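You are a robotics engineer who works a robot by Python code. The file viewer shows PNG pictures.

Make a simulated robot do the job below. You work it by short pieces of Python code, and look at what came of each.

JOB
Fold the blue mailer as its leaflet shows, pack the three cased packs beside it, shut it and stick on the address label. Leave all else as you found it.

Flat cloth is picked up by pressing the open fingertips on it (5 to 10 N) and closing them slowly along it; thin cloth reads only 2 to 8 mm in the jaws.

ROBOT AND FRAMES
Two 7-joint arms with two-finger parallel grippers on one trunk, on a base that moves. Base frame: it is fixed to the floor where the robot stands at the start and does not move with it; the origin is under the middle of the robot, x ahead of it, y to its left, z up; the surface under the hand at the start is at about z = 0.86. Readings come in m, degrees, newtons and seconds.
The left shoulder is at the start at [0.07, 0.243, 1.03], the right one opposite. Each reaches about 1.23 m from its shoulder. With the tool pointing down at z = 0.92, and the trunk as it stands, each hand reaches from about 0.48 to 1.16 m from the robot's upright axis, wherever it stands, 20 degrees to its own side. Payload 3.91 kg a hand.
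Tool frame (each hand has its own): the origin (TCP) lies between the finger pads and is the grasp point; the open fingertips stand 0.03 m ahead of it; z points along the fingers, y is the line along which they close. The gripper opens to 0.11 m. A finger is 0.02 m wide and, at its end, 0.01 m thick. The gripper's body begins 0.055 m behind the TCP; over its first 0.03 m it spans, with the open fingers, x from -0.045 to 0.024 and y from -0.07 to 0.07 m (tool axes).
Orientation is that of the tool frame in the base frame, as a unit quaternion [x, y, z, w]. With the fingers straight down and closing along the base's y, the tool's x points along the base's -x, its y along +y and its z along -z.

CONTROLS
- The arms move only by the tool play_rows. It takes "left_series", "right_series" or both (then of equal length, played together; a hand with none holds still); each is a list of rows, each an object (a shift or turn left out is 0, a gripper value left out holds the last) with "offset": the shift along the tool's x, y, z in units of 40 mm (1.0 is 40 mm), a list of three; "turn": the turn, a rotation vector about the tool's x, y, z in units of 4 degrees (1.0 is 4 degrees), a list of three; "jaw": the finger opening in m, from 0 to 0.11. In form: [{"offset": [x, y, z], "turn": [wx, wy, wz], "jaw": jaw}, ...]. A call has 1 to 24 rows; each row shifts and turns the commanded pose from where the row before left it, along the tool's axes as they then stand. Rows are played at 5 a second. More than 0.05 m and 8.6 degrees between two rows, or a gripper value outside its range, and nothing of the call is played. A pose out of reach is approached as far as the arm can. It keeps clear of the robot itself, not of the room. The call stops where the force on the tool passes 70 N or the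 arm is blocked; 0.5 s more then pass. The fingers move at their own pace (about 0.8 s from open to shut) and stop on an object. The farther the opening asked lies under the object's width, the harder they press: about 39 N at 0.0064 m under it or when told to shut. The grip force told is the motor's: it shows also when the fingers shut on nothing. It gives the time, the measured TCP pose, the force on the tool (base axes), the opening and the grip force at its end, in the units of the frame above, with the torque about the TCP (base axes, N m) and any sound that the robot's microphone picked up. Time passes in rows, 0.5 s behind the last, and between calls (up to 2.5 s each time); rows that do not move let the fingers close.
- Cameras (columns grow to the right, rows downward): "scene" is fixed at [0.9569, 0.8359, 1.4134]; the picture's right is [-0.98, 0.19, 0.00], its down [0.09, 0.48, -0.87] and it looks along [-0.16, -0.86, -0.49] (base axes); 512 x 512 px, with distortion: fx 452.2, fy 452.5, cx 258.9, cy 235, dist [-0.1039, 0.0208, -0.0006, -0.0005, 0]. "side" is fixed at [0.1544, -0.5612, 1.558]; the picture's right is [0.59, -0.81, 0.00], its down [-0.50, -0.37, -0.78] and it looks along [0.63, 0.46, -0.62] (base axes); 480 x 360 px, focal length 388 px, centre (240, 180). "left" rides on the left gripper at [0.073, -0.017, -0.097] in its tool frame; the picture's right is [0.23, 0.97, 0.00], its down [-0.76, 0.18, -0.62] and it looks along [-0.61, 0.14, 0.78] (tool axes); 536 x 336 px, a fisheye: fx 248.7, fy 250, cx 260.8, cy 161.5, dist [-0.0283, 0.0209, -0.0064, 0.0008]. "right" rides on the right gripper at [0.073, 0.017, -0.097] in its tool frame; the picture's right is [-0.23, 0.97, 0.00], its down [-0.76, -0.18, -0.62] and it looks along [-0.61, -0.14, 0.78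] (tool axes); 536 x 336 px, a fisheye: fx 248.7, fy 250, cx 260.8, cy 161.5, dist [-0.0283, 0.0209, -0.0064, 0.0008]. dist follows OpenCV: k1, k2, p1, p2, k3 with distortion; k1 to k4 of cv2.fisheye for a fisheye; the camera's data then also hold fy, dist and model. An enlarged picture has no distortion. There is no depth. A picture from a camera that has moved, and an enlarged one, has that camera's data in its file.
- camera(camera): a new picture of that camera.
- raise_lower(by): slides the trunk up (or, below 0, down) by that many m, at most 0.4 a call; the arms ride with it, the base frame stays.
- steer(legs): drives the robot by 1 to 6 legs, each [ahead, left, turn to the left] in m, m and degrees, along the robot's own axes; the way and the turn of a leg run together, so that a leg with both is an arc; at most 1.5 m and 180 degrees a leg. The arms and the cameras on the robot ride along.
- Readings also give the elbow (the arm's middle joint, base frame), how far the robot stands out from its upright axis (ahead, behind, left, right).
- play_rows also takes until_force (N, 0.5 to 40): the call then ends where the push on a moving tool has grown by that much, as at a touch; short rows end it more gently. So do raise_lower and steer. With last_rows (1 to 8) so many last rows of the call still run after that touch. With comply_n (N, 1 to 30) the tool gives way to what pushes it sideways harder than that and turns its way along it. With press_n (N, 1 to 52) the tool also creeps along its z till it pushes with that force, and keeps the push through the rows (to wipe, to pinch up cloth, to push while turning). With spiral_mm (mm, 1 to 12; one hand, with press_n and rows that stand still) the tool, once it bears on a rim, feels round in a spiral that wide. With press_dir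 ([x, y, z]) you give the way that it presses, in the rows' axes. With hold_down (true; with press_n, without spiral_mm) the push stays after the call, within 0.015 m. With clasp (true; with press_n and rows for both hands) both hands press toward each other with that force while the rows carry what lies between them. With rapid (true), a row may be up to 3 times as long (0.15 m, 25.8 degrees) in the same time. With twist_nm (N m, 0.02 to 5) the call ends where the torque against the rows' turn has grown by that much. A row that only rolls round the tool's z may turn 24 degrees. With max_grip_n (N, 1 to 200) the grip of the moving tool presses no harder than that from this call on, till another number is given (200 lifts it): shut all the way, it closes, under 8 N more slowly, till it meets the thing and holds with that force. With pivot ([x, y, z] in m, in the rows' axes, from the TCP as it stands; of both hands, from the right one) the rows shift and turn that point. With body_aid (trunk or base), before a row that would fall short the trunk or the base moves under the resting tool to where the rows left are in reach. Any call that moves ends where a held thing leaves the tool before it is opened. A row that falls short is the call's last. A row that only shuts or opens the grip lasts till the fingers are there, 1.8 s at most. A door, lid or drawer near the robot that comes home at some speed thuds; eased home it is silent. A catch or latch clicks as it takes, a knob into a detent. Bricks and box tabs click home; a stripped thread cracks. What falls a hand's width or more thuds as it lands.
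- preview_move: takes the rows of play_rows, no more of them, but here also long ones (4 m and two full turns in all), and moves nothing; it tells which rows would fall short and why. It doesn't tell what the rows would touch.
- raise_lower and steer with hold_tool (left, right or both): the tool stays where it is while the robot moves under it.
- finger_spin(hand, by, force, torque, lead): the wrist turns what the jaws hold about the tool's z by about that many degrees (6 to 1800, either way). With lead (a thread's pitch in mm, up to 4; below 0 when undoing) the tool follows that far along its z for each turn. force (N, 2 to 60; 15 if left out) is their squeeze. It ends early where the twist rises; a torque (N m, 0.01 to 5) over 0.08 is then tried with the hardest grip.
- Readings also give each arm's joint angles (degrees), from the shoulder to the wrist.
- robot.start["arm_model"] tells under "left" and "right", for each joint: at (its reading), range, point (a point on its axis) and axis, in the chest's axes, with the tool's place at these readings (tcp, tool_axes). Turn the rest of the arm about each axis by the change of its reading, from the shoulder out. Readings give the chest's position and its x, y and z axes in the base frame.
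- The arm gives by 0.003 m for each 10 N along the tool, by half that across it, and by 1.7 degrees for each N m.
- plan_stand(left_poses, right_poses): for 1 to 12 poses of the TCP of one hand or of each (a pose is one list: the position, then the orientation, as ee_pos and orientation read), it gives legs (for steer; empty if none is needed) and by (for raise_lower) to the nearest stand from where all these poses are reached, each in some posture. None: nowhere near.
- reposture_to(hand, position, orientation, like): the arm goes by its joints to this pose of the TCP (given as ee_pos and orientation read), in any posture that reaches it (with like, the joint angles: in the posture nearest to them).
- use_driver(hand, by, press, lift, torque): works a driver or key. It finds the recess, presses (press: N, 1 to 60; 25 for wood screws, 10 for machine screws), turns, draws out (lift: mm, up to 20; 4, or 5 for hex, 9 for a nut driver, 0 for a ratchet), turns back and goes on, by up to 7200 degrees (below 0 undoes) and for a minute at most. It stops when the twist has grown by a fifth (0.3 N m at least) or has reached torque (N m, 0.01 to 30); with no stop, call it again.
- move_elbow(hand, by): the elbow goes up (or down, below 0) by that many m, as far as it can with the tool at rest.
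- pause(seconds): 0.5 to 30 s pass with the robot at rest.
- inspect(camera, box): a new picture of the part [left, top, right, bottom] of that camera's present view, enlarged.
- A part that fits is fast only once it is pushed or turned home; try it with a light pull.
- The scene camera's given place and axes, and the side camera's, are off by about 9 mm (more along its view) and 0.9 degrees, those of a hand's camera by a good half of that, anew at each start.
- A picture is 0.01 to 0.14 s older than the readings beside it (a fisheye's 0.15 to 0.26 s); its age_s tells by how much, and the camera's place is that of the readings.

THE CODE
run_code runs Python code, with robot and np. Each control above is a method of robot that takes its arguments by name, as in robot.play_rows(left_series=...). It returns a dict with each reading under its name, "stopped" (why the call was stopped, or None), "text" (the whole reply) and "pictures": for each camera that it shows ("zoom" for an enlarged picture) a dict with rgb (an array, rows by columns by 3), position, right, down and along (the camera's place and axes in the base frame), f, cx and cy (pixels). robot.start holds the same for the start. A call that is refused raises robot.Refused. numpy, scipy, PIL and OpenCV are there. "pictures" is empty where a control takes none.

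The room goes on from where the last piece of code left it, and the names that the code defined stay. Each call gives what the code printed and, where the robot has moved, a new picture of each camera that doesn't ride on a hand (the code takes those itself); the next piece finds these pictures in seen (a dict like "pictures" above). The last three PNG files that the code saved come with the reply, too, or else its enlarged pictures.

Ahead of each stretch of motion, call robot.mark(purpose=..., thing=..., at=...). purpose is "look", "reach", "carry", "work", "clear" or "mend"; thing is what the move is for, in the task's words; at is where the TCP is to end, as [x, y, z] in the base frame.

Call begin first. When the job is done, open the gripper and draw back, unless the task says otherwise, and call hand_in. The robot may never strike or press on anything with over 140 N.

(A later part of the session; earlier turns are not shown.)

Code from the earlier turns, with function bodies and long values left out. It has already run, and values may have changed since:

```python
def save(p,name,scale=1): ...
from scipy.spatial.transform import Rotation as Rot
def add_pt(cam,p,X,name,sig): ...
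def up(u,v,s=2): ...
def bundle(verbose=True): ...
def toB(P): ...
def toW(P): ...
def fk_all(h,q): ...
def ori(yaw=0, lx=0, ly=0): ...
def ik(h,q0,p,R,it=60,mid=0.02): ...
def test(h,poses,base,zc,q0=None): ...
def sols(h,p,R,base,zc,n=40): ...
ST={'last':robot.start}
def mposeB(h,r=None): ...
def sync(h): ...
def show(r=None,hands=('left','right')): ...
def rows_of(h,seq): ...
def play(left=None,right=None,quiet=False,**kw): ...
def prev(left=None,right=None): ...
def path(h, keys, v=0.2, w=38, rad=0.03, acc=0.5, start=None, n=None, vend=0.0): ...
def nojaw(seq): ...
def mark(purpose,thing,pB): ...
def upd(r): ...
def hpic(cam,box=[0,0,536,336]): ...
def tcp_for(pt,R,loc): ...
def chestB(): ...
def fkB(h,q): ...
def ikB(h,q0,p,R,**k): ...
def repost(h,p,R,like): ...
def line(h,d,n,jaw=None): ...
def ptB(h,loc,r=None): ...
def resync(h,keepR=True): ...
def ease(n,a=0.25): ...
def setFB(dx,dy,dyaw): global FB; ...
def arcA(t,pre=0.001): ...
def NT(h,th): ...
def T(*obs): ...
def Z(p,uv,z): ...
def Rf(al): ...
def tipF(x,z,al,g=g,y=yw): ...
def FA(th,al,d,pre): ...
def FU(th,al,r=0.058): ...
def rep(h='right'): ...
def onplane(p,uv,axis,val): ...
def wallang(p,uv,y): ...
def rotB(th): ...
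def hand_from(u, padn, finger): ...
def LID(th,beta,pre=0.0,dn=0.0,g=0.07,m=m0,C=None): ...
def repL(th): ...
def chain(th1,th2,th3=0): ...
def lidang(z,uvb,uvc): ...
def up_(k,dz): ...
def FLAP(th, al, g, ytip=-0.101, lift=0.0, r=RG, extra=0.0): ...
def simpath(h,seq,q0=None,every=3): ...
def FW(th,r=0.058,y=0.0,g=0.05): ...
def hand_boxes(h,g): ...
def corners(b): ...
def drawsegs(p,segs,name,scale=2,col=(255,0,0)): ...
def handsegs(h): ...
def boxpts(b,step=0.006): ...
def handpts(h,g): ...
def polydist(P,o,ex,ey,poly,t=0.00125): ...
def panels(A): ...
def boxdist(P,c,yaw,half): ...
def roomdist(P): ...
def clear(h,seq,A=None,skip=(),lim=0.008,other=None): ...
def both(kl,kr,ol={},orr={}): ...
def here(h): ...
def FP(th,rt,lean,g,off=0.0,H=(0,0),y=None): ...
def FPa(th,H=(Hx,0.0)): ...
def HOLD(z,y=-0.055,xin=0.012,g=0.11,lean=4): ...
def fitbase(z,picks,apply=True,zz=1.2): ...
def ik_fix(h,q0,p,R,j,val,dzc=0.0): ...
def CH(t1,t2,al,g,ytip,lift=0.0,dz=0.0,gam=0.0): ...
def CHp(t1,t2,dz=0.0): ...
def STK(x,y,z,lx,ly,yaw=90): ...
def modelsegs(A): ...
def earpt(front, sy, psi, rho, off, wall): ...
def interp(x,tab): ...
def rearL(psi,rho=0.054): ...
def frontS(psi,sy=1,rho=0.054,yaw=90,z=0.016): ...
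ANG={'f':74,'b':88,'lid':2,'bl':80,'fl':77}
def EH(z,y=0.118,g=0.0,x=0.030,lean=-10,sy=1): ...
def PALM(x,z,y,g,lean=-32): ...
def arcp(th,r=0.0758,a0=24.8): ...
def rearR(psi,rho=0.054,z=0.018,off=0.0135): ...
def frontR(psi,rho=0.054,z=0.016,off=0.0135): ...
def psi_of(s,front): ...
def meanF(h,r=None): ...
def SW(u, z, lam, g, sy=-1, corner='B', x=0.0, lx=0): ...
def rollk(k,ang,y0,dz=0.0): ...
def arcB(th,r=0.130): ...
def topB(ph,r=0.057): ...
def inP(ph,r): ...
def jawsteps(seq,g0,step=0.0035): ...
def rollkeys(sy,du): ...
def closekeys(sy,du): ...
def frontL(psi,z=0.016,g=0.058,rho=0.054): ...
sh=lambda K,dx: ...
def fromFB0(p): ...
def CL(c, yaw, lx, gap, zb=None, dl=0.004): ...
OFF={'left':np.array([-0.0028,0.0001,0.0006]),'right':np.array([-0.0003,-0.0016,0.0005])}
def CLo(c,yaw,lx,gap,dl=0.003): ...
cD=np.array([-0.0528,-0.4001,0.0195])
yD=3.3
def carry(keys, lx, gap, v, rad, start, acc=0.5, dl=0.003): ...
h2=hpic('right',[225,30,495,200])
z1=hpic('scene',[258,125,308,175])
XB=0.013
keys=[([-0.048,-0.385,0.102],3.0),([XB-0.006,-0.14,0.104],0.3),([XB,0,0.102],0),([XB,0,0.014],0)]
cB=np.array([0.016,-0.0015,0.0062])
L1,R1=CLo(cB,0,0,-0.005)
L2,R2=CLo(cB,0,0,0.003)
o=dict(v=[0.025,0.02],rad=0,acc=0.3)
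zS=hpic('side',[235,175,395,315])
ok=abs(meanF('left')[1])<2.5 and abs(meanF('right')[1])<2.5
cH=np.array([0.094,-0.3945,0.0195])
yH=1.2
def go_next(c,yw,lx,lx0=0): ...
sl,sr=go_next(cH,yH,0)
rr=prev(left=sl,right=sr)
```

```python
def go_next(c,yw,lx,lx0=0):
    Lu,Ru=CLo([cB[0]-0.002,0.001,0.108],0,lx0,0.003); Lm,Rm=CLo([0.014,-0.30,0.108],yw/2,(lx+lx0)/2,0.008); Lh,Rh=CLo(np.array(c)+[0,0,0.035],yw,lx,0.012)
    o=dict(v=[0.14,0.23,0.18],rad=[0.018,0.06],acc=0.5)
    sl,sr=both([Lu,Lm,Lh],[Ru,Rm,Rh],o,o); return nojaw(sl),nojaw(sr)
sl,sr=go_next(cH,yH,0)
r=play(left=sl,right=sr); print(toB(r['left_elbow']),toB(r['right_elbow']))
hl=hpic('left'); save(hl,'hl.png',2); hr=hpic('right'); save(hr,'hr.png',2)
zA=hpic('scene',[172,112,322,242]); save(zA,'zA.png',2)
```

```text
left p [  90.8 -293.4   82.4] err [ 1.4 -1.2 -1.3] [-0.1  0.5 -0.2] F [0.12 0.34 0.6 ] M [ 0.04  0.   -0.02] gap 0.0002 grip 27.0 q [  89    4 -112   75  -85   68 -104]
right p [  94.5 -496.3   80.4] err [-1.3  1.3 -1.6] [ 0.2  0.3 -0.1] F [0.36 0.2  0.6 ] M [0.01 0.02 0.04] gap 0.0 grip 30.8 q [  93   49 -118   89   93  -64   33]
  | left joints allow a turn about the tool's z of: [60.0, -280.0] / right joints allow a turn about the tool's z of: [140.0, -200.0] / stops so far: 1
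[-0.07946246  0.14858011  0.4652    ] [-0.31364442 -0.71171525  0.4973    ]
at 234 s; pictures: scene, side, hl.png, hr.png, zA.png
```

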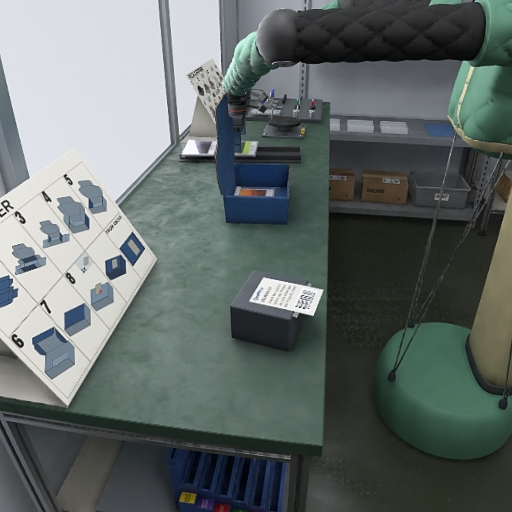

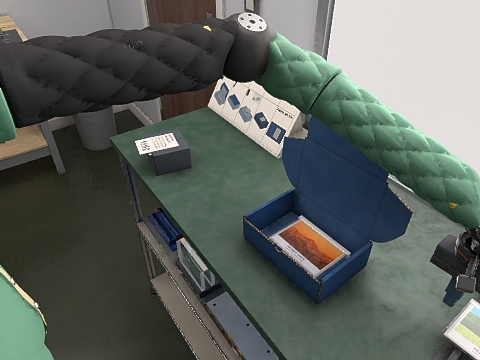

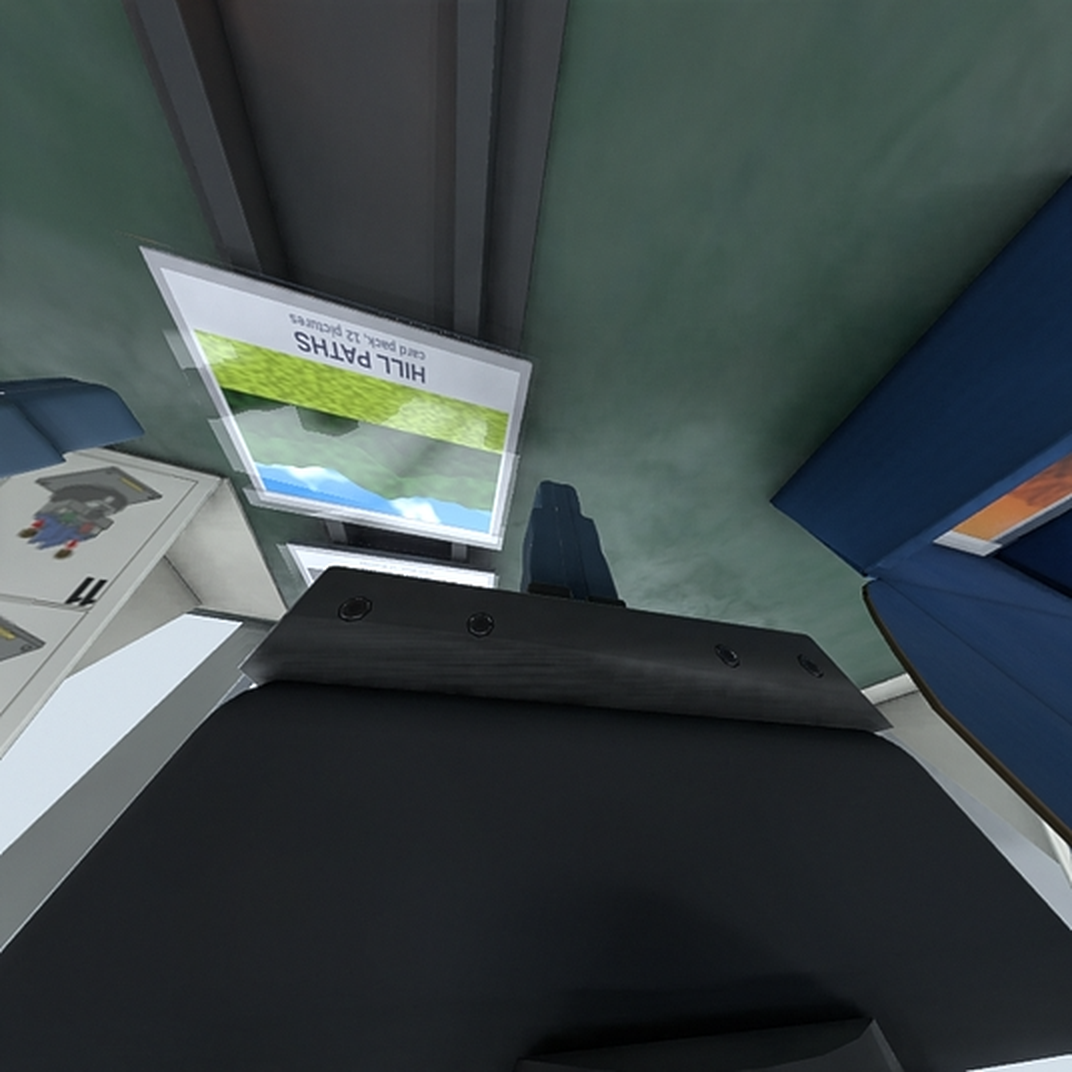

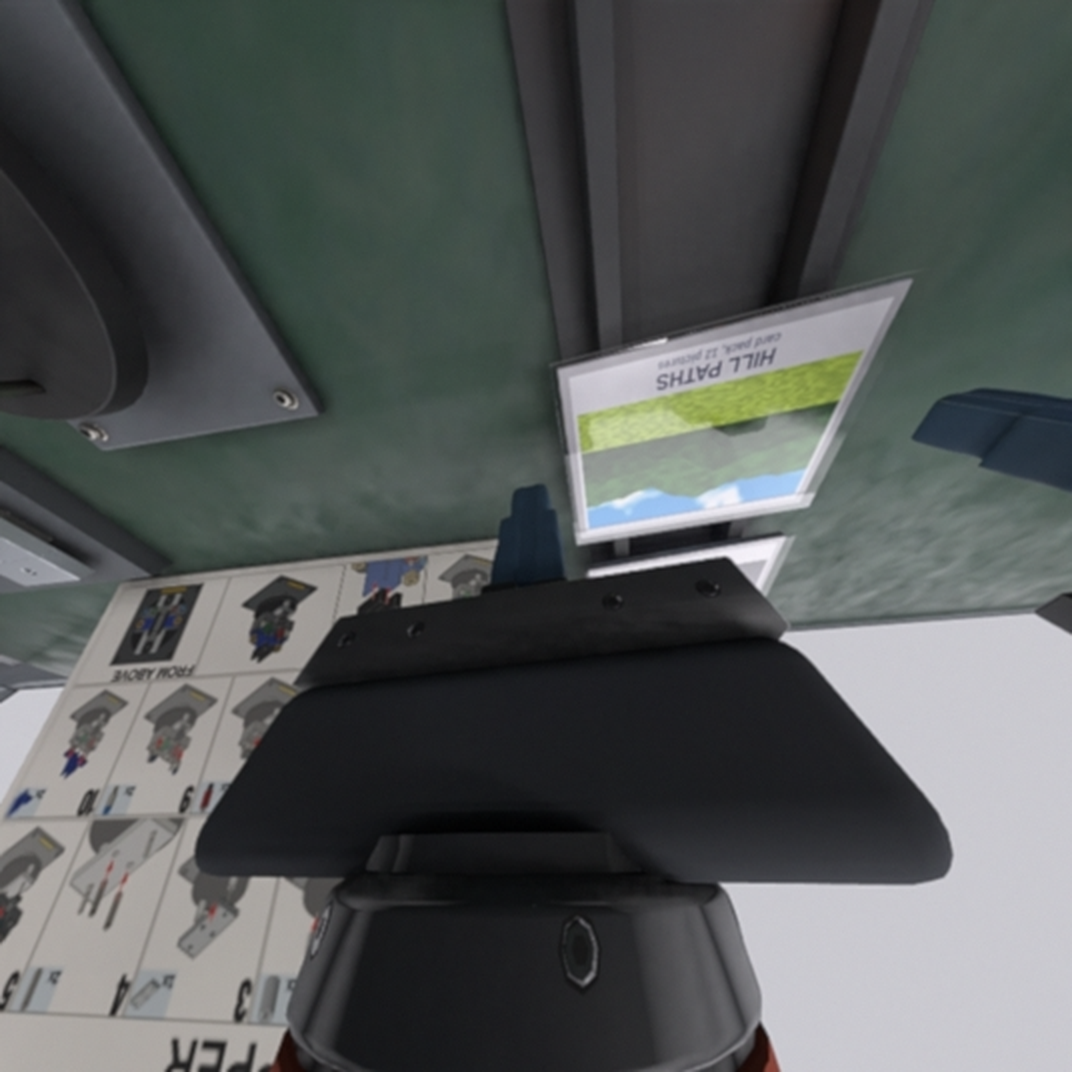

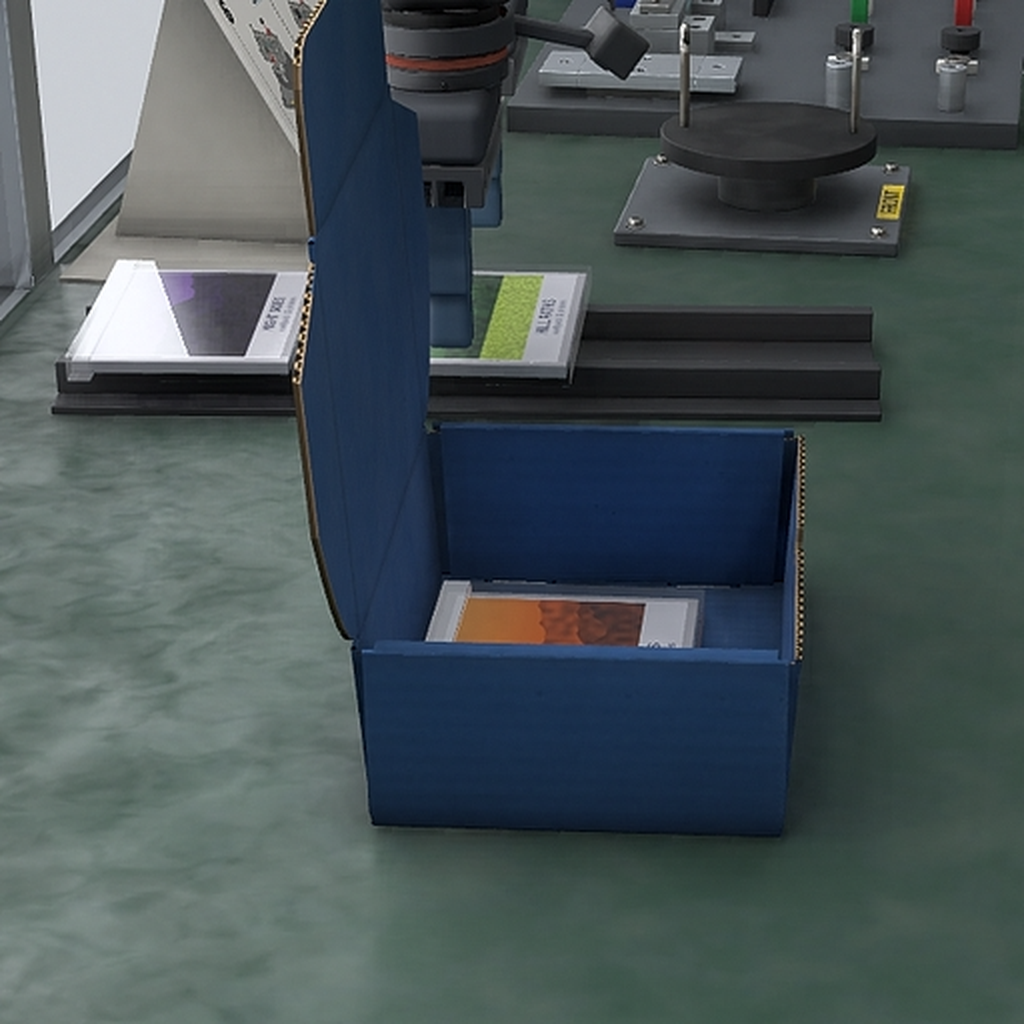

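```python
P=[T((hl,a),(hr,b))[0] for a,b in (((531,362),(912,280)),((140,247),(558,368)),((250,505),(577,544)),((500,548),(808,505)))]; print(np.array(P))
P=np.array(P)/1000; c=P.mean(0)+[-0.001,0,0]; d=(P[0]-P[1])+(P[3]-P[2]); yw=np.degrees(np.arctan2(-d[0],d[1])); print(c,yw)
print('N near',T((hl,(288,547)),(hr,(590,575))),T((hl,(495,575)),(hr,(786,537))))
print('leaflet bottom corner',Z(hl,(224,477),3),'edge pts'); 
for uv in [(120,607),(0,757)]: print(np.round(onplane(hl,uv,1,-0.515)*1000),np.round(onplane(hl,uv,1,-0.525)*1000))
print('scene edge',[np.round(onplane(zA,uv,1,-0.52)*1000) for uv in ((205,0),(296,150))],'foot',Z(zA,(60,279),1),Z(zA,(117,237),1),Z(hl,(288,622),1))
if np.linalg.norm(c[:2]-cH[:2])<0.005:
    cH=np.array([c[0],c[1],0.0195]); yH=yw
    OFF['left']=np.array([-0.0016,0.001,0.0016]); OFF['right']=np.array([0.001,-0.0013,0.0014])
    L1,R1=CLo(cH,yH,0,0.008); L2,R2=CLo(cH,yH,0,0.0); L3,R3=CLo(cH,yH,0,-0.0052)
    o=dict(v=[0.08,0.03,0.015],rad=[0.006,0],acc=0.3)
    sl,sr=both([L1,L2,L3],[R1,R2,R3],o,o); sl=nojaw(sl+sl[-1:]*2); sr=nojaw(sr+sr[-1:]*2)
    r=play(left=sl,right=sr); print(meanF('left'),meanF('right'), np.round(ptB('left',[0,-0.01,0.03])*1000,1),np.round(ptB('right',[0,0.01,0.03])*1000,1))
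    hl2=hpic('left'); save(hl2,'hl.png',2); hr2=hpic('right'); save(hr2,'hr.png',2)
```

```text
[[  36.  -320.6   31.5]
 [  36.2 -472.2   28.1]
 [ 150.6 -475.8   33.1]
 [ 147.7 -317.3   34.4]]
[ 0.091625 -0.396475  0.031775] 0.5727539506587984
N near (array([ 188.7, -468.5,   30.5]), array([2., 2.])) (array([ 179.8, -316.7,   30.7]), array([0.8, 0.8]))
leaflet bottom corner [ 154.9 -517.5    3. ] edge pts
[ 195. -515.   84.] [ 204. -525.   80.]
[ 226. -515.  142.] [ 236. -525.  140.]
scene edge [array([ 249., -520.,  164.]), array([ 203., -520.,   81.])] foot [ 346.4 -529.5    1. ] [ 329.5 -610.6    1. ] [ 345.4 -537.5    1. ]
left p [  91.9 -309.3   43.7] err [ 2.7  1.8 -4.4] [ 0.3  0.5 -0. ] F [-1.24 11.15  1.8 ] M [ 0.17  0.07 -0.02] gap 0.0002 grip 27.0 q [  86    2 -113   71  -86   67 -105]
right p [  94.1 -485.3   48. ] err [ 0.6 -3.3  0.1] [-0.   0.2 -0.1] F [ -0.19 -10.8    0.9 ] M [-0.2  -0.02 -0.05] gap 0.0 grip 30.5 q [  91   48 -119   88   91  -62   35]
  | left joints allow a turn about the tool's z of: [60.0, -280.0] / right joints allow a turn about the tool's z of: [140.0, -200.0] / stops so far: 1
[ 0.   11.12  1.83] [ -0.12 -11.28   1.06] [  91.7 -319.2   13.7] [  93.9 -475.4   18. ]
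at 236 s; pictures: scene, side, hl.png, hr.png
```

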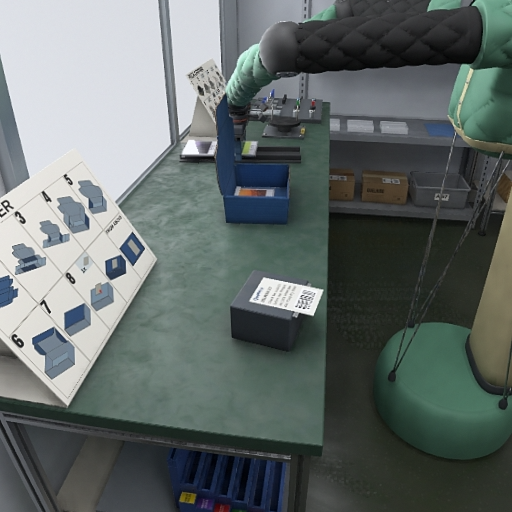

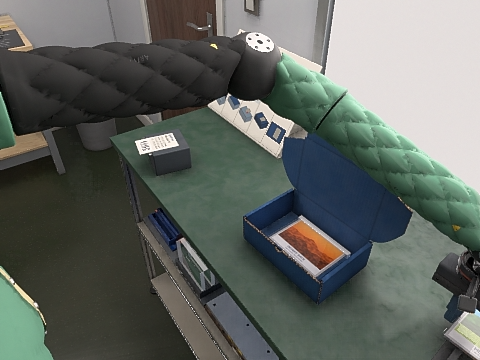

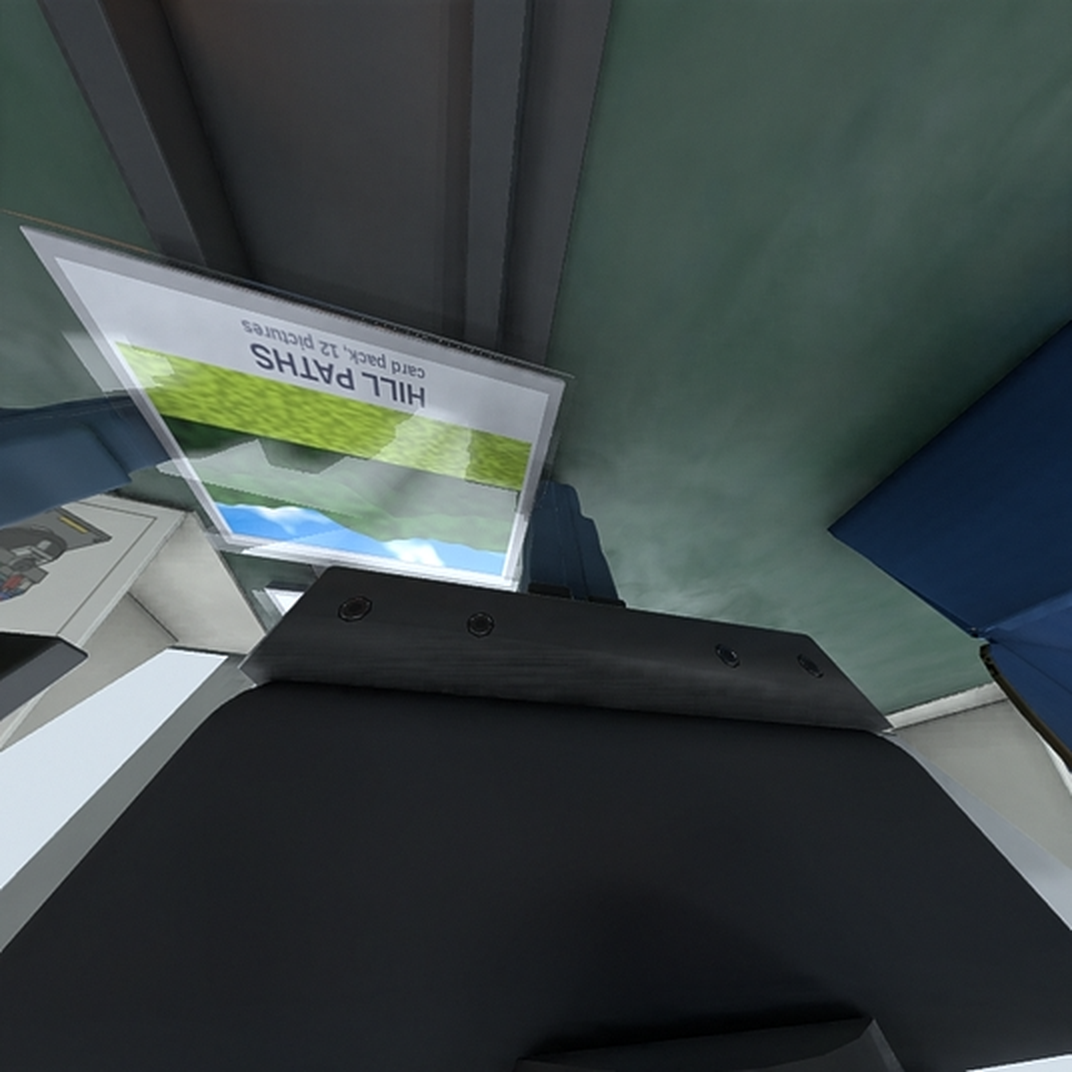

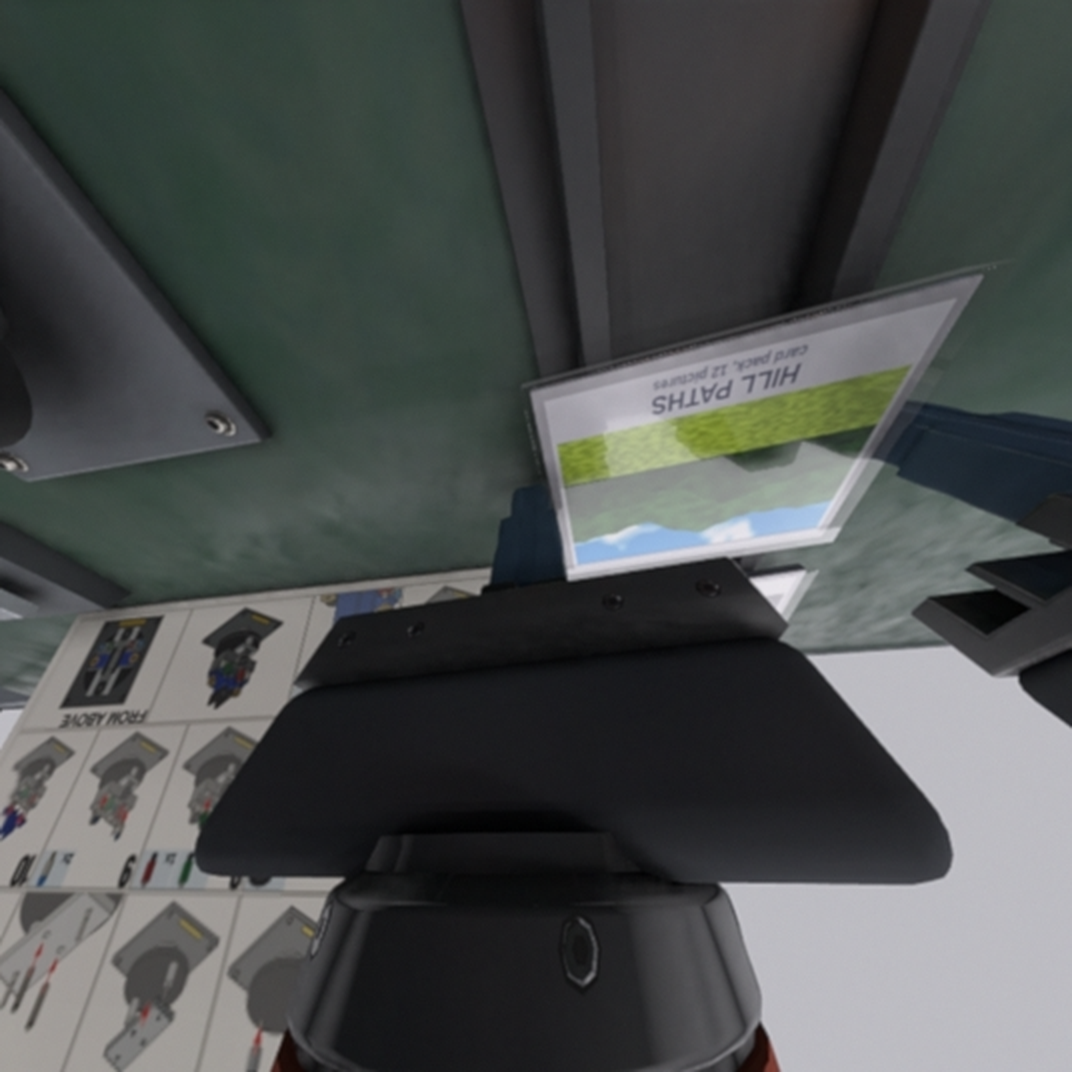

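```python
zS=hpic('side',[235,175,395,315]); save(zS,'zS0.png',2)
keys=[(cH+[-0.004,0,0.04],yH),([0.016,-0.34,0.106],0.3),([XB-0.003,-0.14,0.106],0),([0.015,-0.002,0.104],0),([0.015,-0.002,0.028],0)]
sl,sr=carry(keys,0,-0.006,[0.09,0.18,0.22,0.2,0.10],[0.02,0.05,0.06,0.018],(cH,yH),acc=0.6)
print(len(sl)); clear('left',sl,ANG,skip=('D','H'),lim=0.015); clear('right',sr,ANG,skip=('D','H'),lim=0.015)
def packclear(sl,sr,A):
    best=9
    for a,b in zip(sl,sr):
        c=(a[0]+a[1]@[0,0,0.03]+b[0]+b[1]@[0,0,0.03])/2
        P=np.array([[x,y,z] for x in (-0.058,0.058) for y in np.linspace(-0.08,0.08,9) for z in (0.003,0.016)])+c
        for k,v in panels(A).items():
            d=polydist(P,*v).min()
            if k!='base' and d<best: best=d; w=(k,np.round(c*1000))
    print('pack clear',round(best*1000,1),w)
packclear(sl,sr,ANG)
rr=prev(left=sl,right=sr)
if 'every row' in rr['text']:
    mark('carry','Hill pack',[0.015,0,0.045])
    r=play(left=sl+sl[-1:]*2,right=sr+sr[-1:]*2); print(meanF('left'),meanF('right'), np.round(ptB('left',[0,-0.01,0.03])*1000,1),np.round(ptB('right',[0,0.01,0.03])*1000,1))
    hl=hpic('left'); save(hl,'hl.png',2); hr=hpic('right'); save(hr,'hr.png',2)
```

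```text
20
clear left {'rack/tip': (np.float64(-0.3), 0)}
clear right {'earbr/fing': (np.float64(15.0), 17), 'inr/fing': (np.float64(11.2), 18), 'rack/tip': (np.float64(-0.5), 0)}
pack clear 7.9 ('b', array([15., -2., 26.]))
preview: every row is in reach
left p [14.8 87.2 52.7] err [ 1.4  4.7 -3.9] [0.4 0.4 0.2] F [-0.16 14.53 -0.2 ] M [ 0.27 -0.03 -0.01] gap 0.0002 grip 26.9 q [  94   41 -122  108  -97   61 -108]
right p [ 16.  -88.7  55.4] err [ 0.  -1.9 -1. ] [-0.8  0.2 -0.1] F [  0.11 -14.75  -1.5 ] M [-0.27  0.08  0.  ] gap 0.0 grip 30.0 q [  90   21 -117   99   85  -64   74]
  | left joints allow a turn about the tool's z of: [60.0, -280.0] / right joints allow a turn about the tool's z of: [100.0, -240.0] / stops so far: 1
[ 0.52 14.18 -1.11] [ -0.06 -14.15  -0.51] [14.6 77.4 22.6] [ 15.9 -79.2  25.3]
at 240 s; pictures: scene, side, zS0.png, hl.png, hr.png
```

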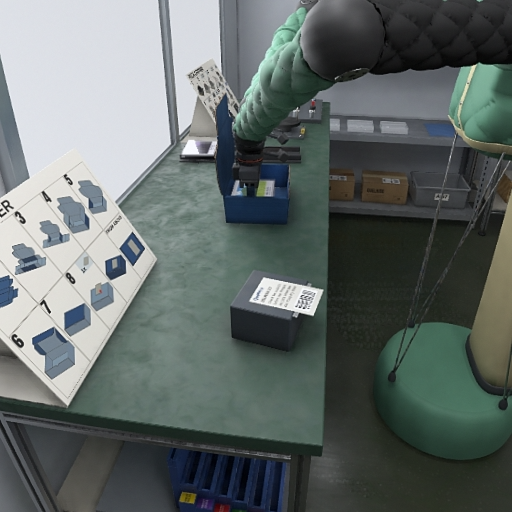

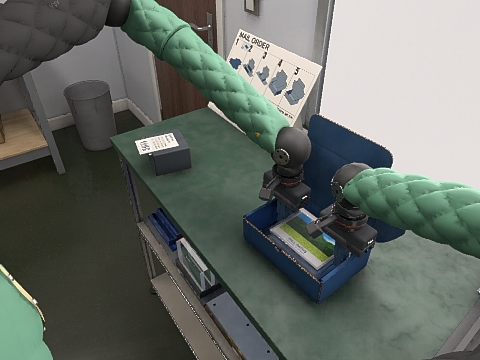

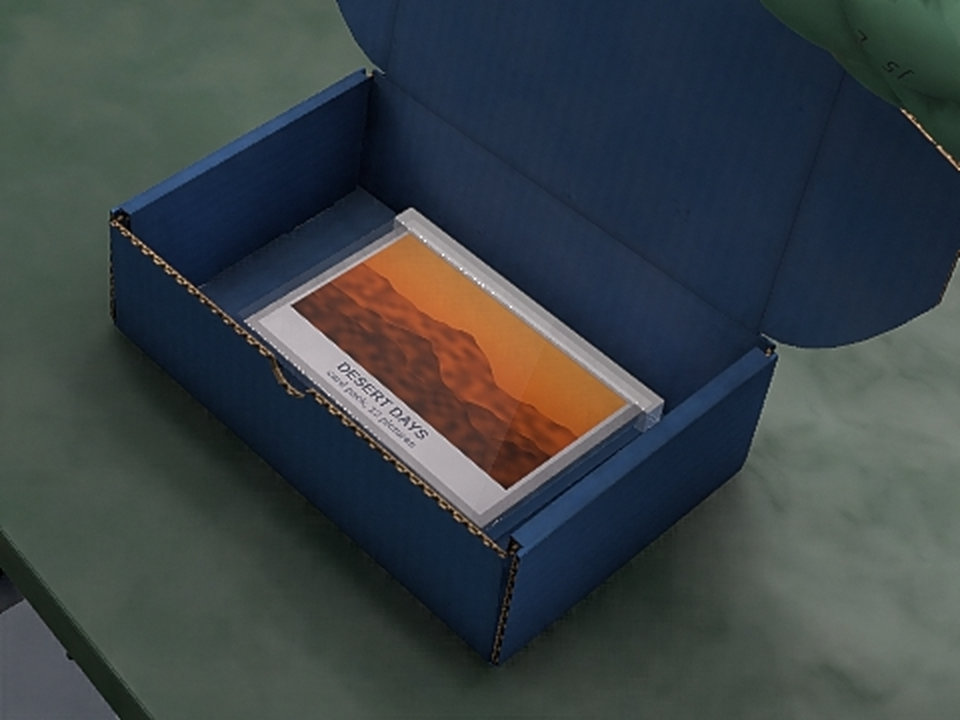

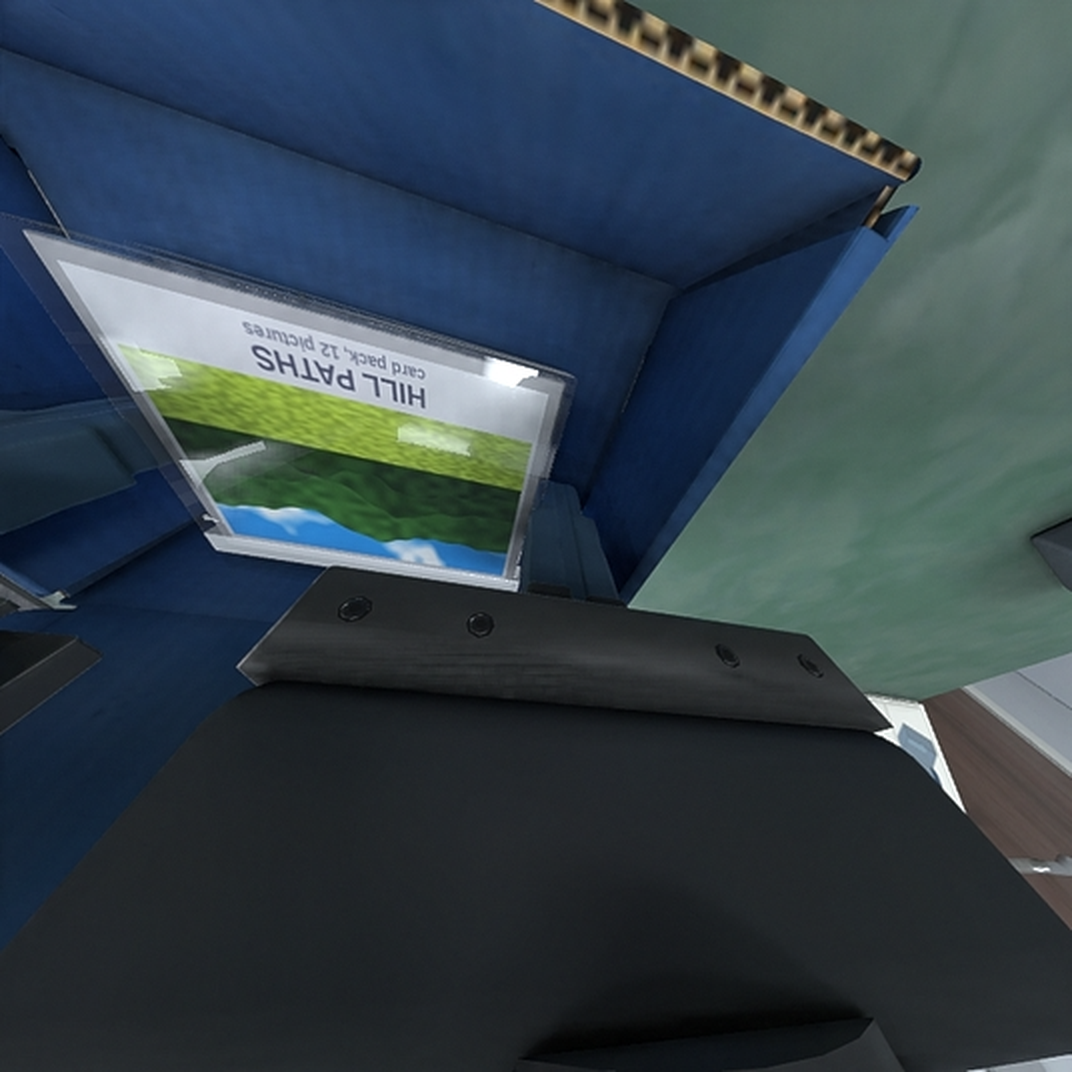

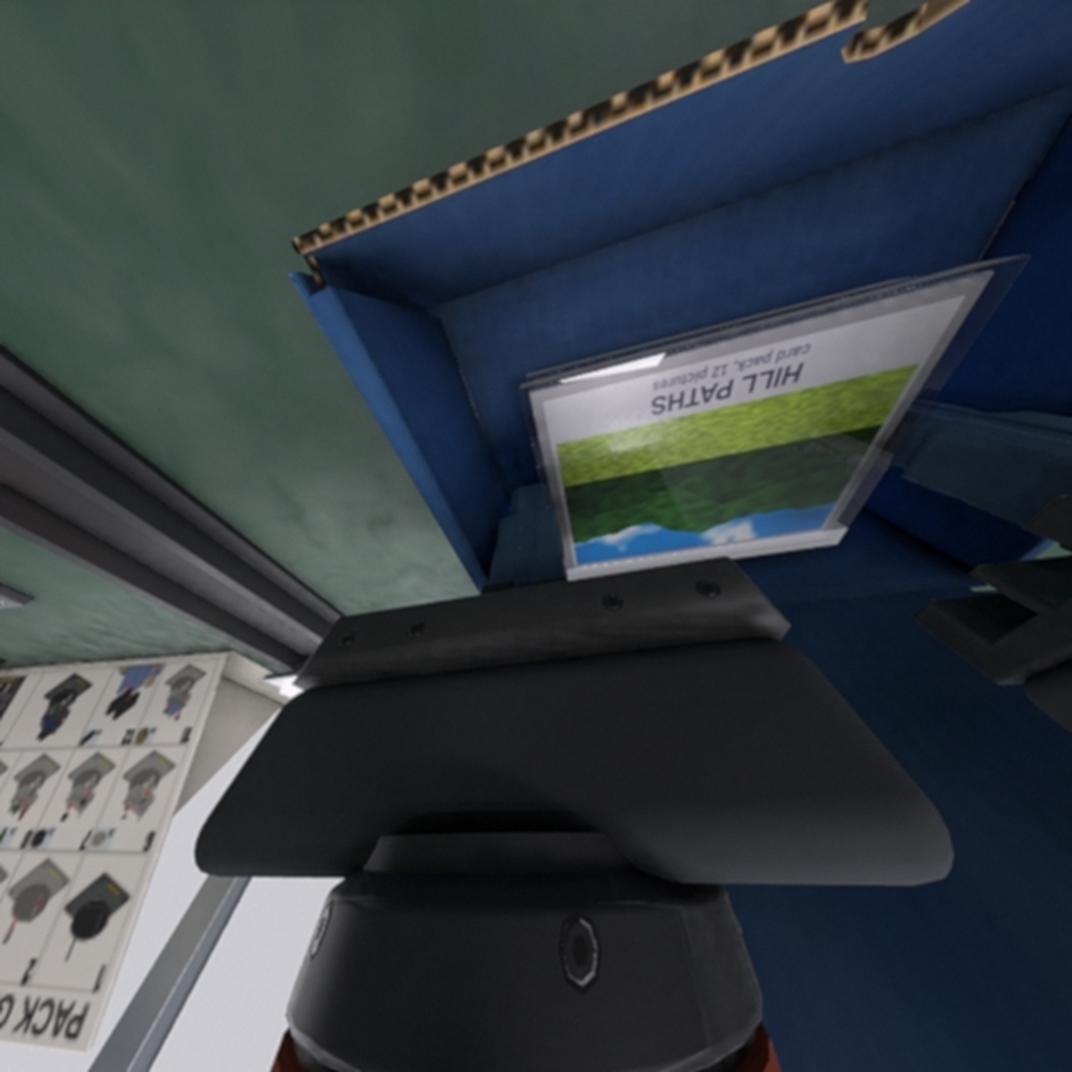

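```python
a,b=Z(zS,(412,209),15.3),Z(zS,(663,402),15.3); print('D cap corners',a,b)
cB=np.array([0.015,-0.0015,0.0178])
L1,R1=CLo(cB,0,0,-0.0055); L2,R2=CLo(cB+[0,0.001,0.001],0,0,0.003)
o=dict(v=[0.025,0.02],rad=0,acc=0.3)
sl,sr=both([L1,L2],[R1,R2],o,o)
r=play(left=nojaw(sl),right=nojaw(sr)); print(np.round(ptB('left',[0,-0.01,0.03])*1000,1),np.round(ptB('right',[0,0.01,0.03])*1000,1))
zS=hpic('side',[235,175,395,315]); save(zS,'zS.png',2)
hl=hpic('left'); save(hl,'hl.png',1)
cN0=np.array([0.240,-0.3894,0.0195]); yN=3.3; DXN=-0.022
cN=cN0+DXN*np.array([np.cos(np.radians(yN)),np.sin(np.radians(yN)),0])
def armclear(h,seq,A,q0=None,rad=0.05):
    q=np.array(ST['last'][h+'_joint angles'] if q0 is None else q0,float); best=(9,)
    for i,(p,R,_) in enumerate(seq):
        q,ep,er,pts=ikB(h,q,p,R,it=25,mid=0.0)
        P=np.array([pts[3]+(pts[5]-pts[3])*t for t in np.linspace(0,1,25)])
        D={k:polydist(P,*v).min() for k,v in panels(A).items()}; D.update({k:v.min() for k,v in roomdist(P).items()})
        k=min(D,key=D.get)
        if D[k]-rad<best[0]: best=(D[k]-rad,k,i,np.round(pts[3],2),np.round(q))
    print('arm',h,round(best[0]*1000),best[1:]); return q
Lu,Ru=CLo([0.013,0.001,0.112],0,0,0.003); Lm,Rm=CLo([0.018,-0.32,0.115],1,-22,0.008); Lq,Rq=CLo(cN+[-0.05,0,0.07],yN,-35,0.012); Lh,Rh=CLo(cN+[-0.004,0,0.033],yN,-35,0.012)
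o=dict(v=[0.14,0.23,0.22,0.14],rad=[0.018,0.06,0.03],acc=0.5)
sl,sr=both([Lu,Lm,Lq,Lh],[Ru,Rm,Rq,Rh],o,o); sl,sr=nojaw(sl),nojaw(sr); print(len(sl))
L1,R1=CLo(cN,yN,-35,0.008)
clear('left',sl+[L1],ANG,skip=('D','H','N'),lim=0.015); clear('right',sr+[R1],ANG,skip=('D','H','N'),lim=0.02)
armclear('left',sl+[L1],ANG); armclear('right',sr+[R1],ANG); rr=prev(left=sl+[L1],right=sr+[R1])
```

```text
D cap corners [74.7 77.5 15.3] [ 71.6 -80.4  15.3]
left p [13.6 92.7 45.4] err [ 0.2 -0.3 -2. ] [-0.1  0.5  0.2] F [0.07 0.12 0.7 ] M [0.01 0.02 0.01] gap 0.0002 grip 27.3 q [  94   42 -122  108  -97   60 -108]
right p [ 16.4 -93.3  47.3] err [0.4 1.  0.1] [-0.1 -0.1  0.1] F [-0.63  0.04 -0.4 ] M [0.01 0.   0.  ] gap 0.0 grip 30.4 q [  90   22 -117   99   85  -63   74]
  | left joints allow a turn about the tool's z of: [60.0, -280.0] / right joints allow a turn about the tool's z of: [100.0, -240.0] / stops so far: 1
[13.4 82.7 15.4] [ 16.4 -83.3  17.3]
19
clear left {'earbl/fing': (np.float64(8.4), 1), 'earbl/tip': (np.float64(13.0), 2), 'earfl/fing': (np.float64(13.9), 0), 'inl/fing': (np.float64(4.6), 1), 'inl/tip': (np.float64(9.2), 2), 'outl/fing': (np.float64(11.4), 1), 'rack/tip': (np.float64(14.5), 19)}
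clear right {'earbr/fing': (np.float64(7.5), 0), 'earbr/tip': (np.float64(12.5), 0), 'earfr/fing': (np.float64(15.4), 0), 'earfr/tip': (np.float64(17.6), 0), 'inr/fing': (np.float64(3.7), 0), 'inr/tip': (np.float64(8.7), 0), 'leaf2/brk': (np.float64(6.3), 19), 'leaf2/fing': (np.float64(4.2), 18), 'leaf2/rail': (np.float64(2.9), 19), 'leaf2/side': (np.float64(10.3), 19), 'leaf2/tip': (np.float64(9.8), 16), 'outr/fing': (np.float64(10.5), 0), 'outr/tip': (np.float64(15.5), 0), 'rack/fing': (np.float64(15.0), 19), 'rack/tip': (np.float64(6.6), 19), 'table/tip': (np.float64(16.7), 19)}
arm left 33 ('dustr', 19, array([-0.08,  0.11,  0.44]), array([  87.,   -0., -120.,   69., -122.,   59.,  -83.]))
arm right 41 ('tuck', 0, array([-0.15, -0.51,  0.47]), array([  90.,   22., -117.,   98.,   86.,  -63.,   72.]))
preview: every row is in reach
at 242 s; pictures: scene, side, zS.png, hl.png
```

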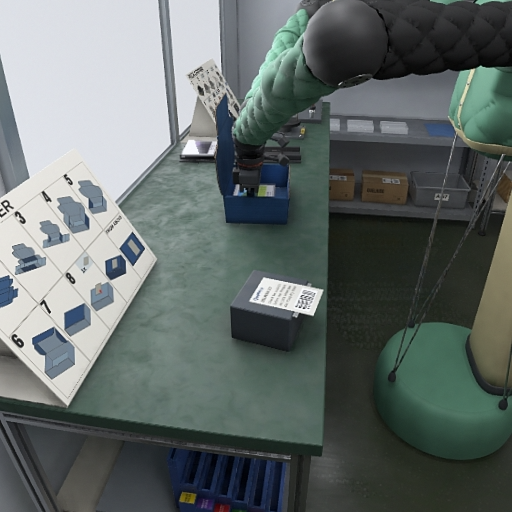

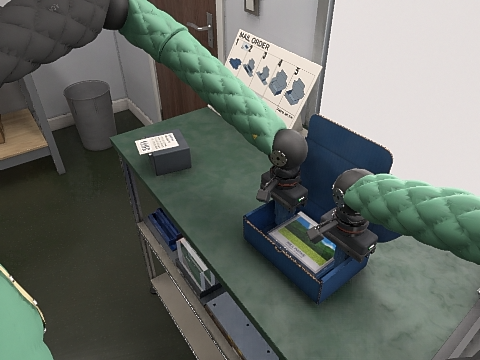

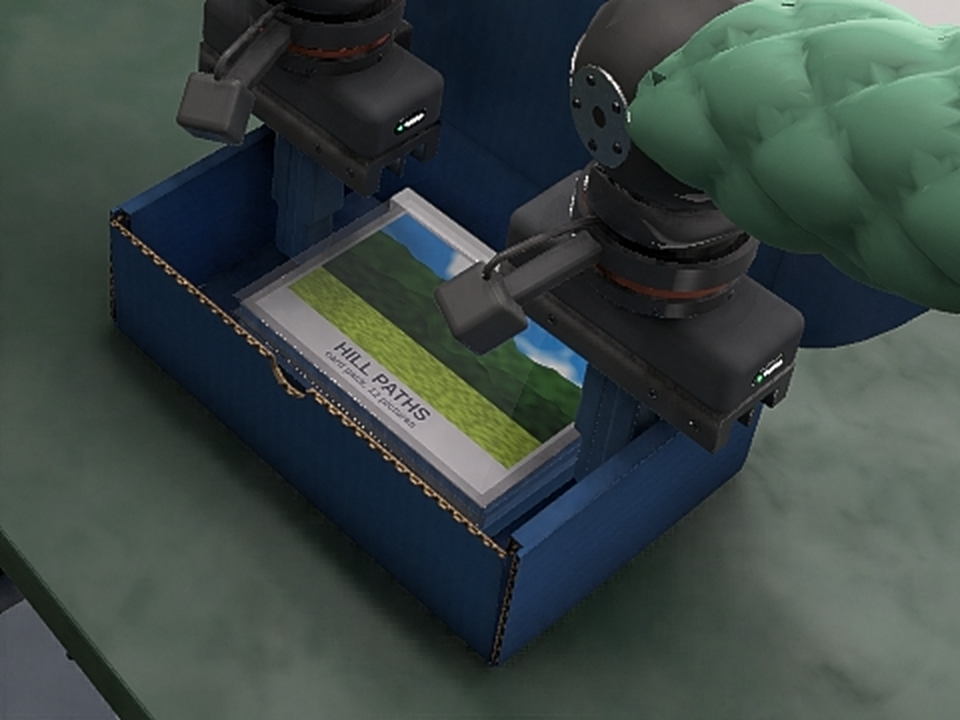

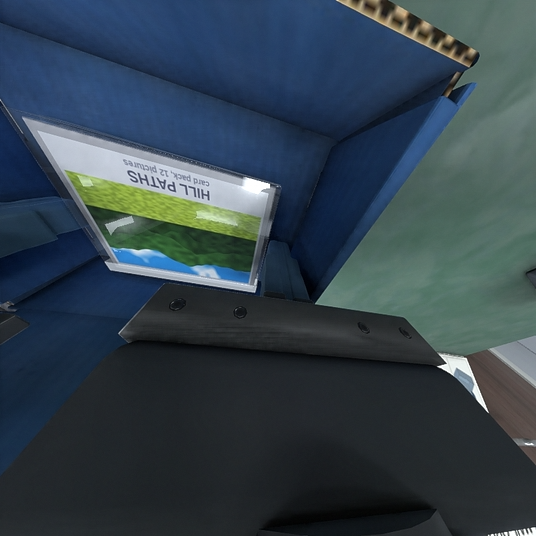

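```python
DXN=-0.026; LN_=-36
cN=cN0+DXN*np.array([np.cos(np.radians(yN)),np.sin(np.radians(yN)),0])
Lq,Rq=CLo(cN+[-0.05,0.002,0.07],yN,LN_,0.008); Lh,Rh=CLo(cN+[-0.006,0.001,0.031],yN,LN_,0.008)
sl,sr=both([Lu,Lm,Lq,Lh],[Ru,Rm,Rq,Rh],o,o); sl,sr=nojaw(sl),nojaw(sr)
clear('right',sr,ANG,skip=('D','H','N'),lim=0.016)
mark('reach','Night pack',(sl[-1][0]+sr[-1][0])/2)
r=play(left=sl,right=sr); print(toB(r['left_elbow']),toB(r['right_elbow']))
hl=hpic('left'); save(hl,'hl.png',2); hr=hpic('right'); save(hr,'hr.png',2)
zA=hpic('scene',[172,92,282,192]); save(zA,'zA.png',2)
```

```text
clear right {'earbr/fing': (np.float64(7.5), 0), 'earbr/tip': (np.float64(12.5), 0), 'earfr/fing': (np.float64(15.4), 0), 'inr/fing': (np.float64(3.7), 0), 'inr/tip': (np.float64(8.7), 0), 'leaf2/fing': (np.float64(8.9), 18), 'leaf2/tip': (np.float64(14.5), 17), 'outr/fing': (np.float64(10.5), 0), 'outr/tip': (np.float64(15.5), 0)}
left p [ 186.7 -294.9   72.9] err [ 0.6 -2.5 -4.6] [ 0.1  0.3 -0. ] F [-0.07 -0.53  0.3 ] M [-0.02  0.    0.03] gap 0.0002 grip 26.9 q [  90    1 -120   74 -123   61  -80]
right p [ 199.6 -488.9   76.8] err [-0.3  0.5 -0.5] [ 0.3 -0.1 -0.2] F [ 0.48  0.54 -1.1 ] M [ 0.02 -0.05 -0.01] gap 0.0 grip 30.6 q [  91   48 -120   88   58  -33   56]
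  | left joints allow a turn about the tool's z of: [100.0, -280.0] / right joints allow a turn about the tool's z of: [130.0, -240.0] / stops so far: 1
[-0.07993365  0.12376322  0.4768    ] [-0.30566744 -0.70623183  0.4825    ]
at 247 s; pictures: scene, side, hl.png, hr.png, zA.png
```

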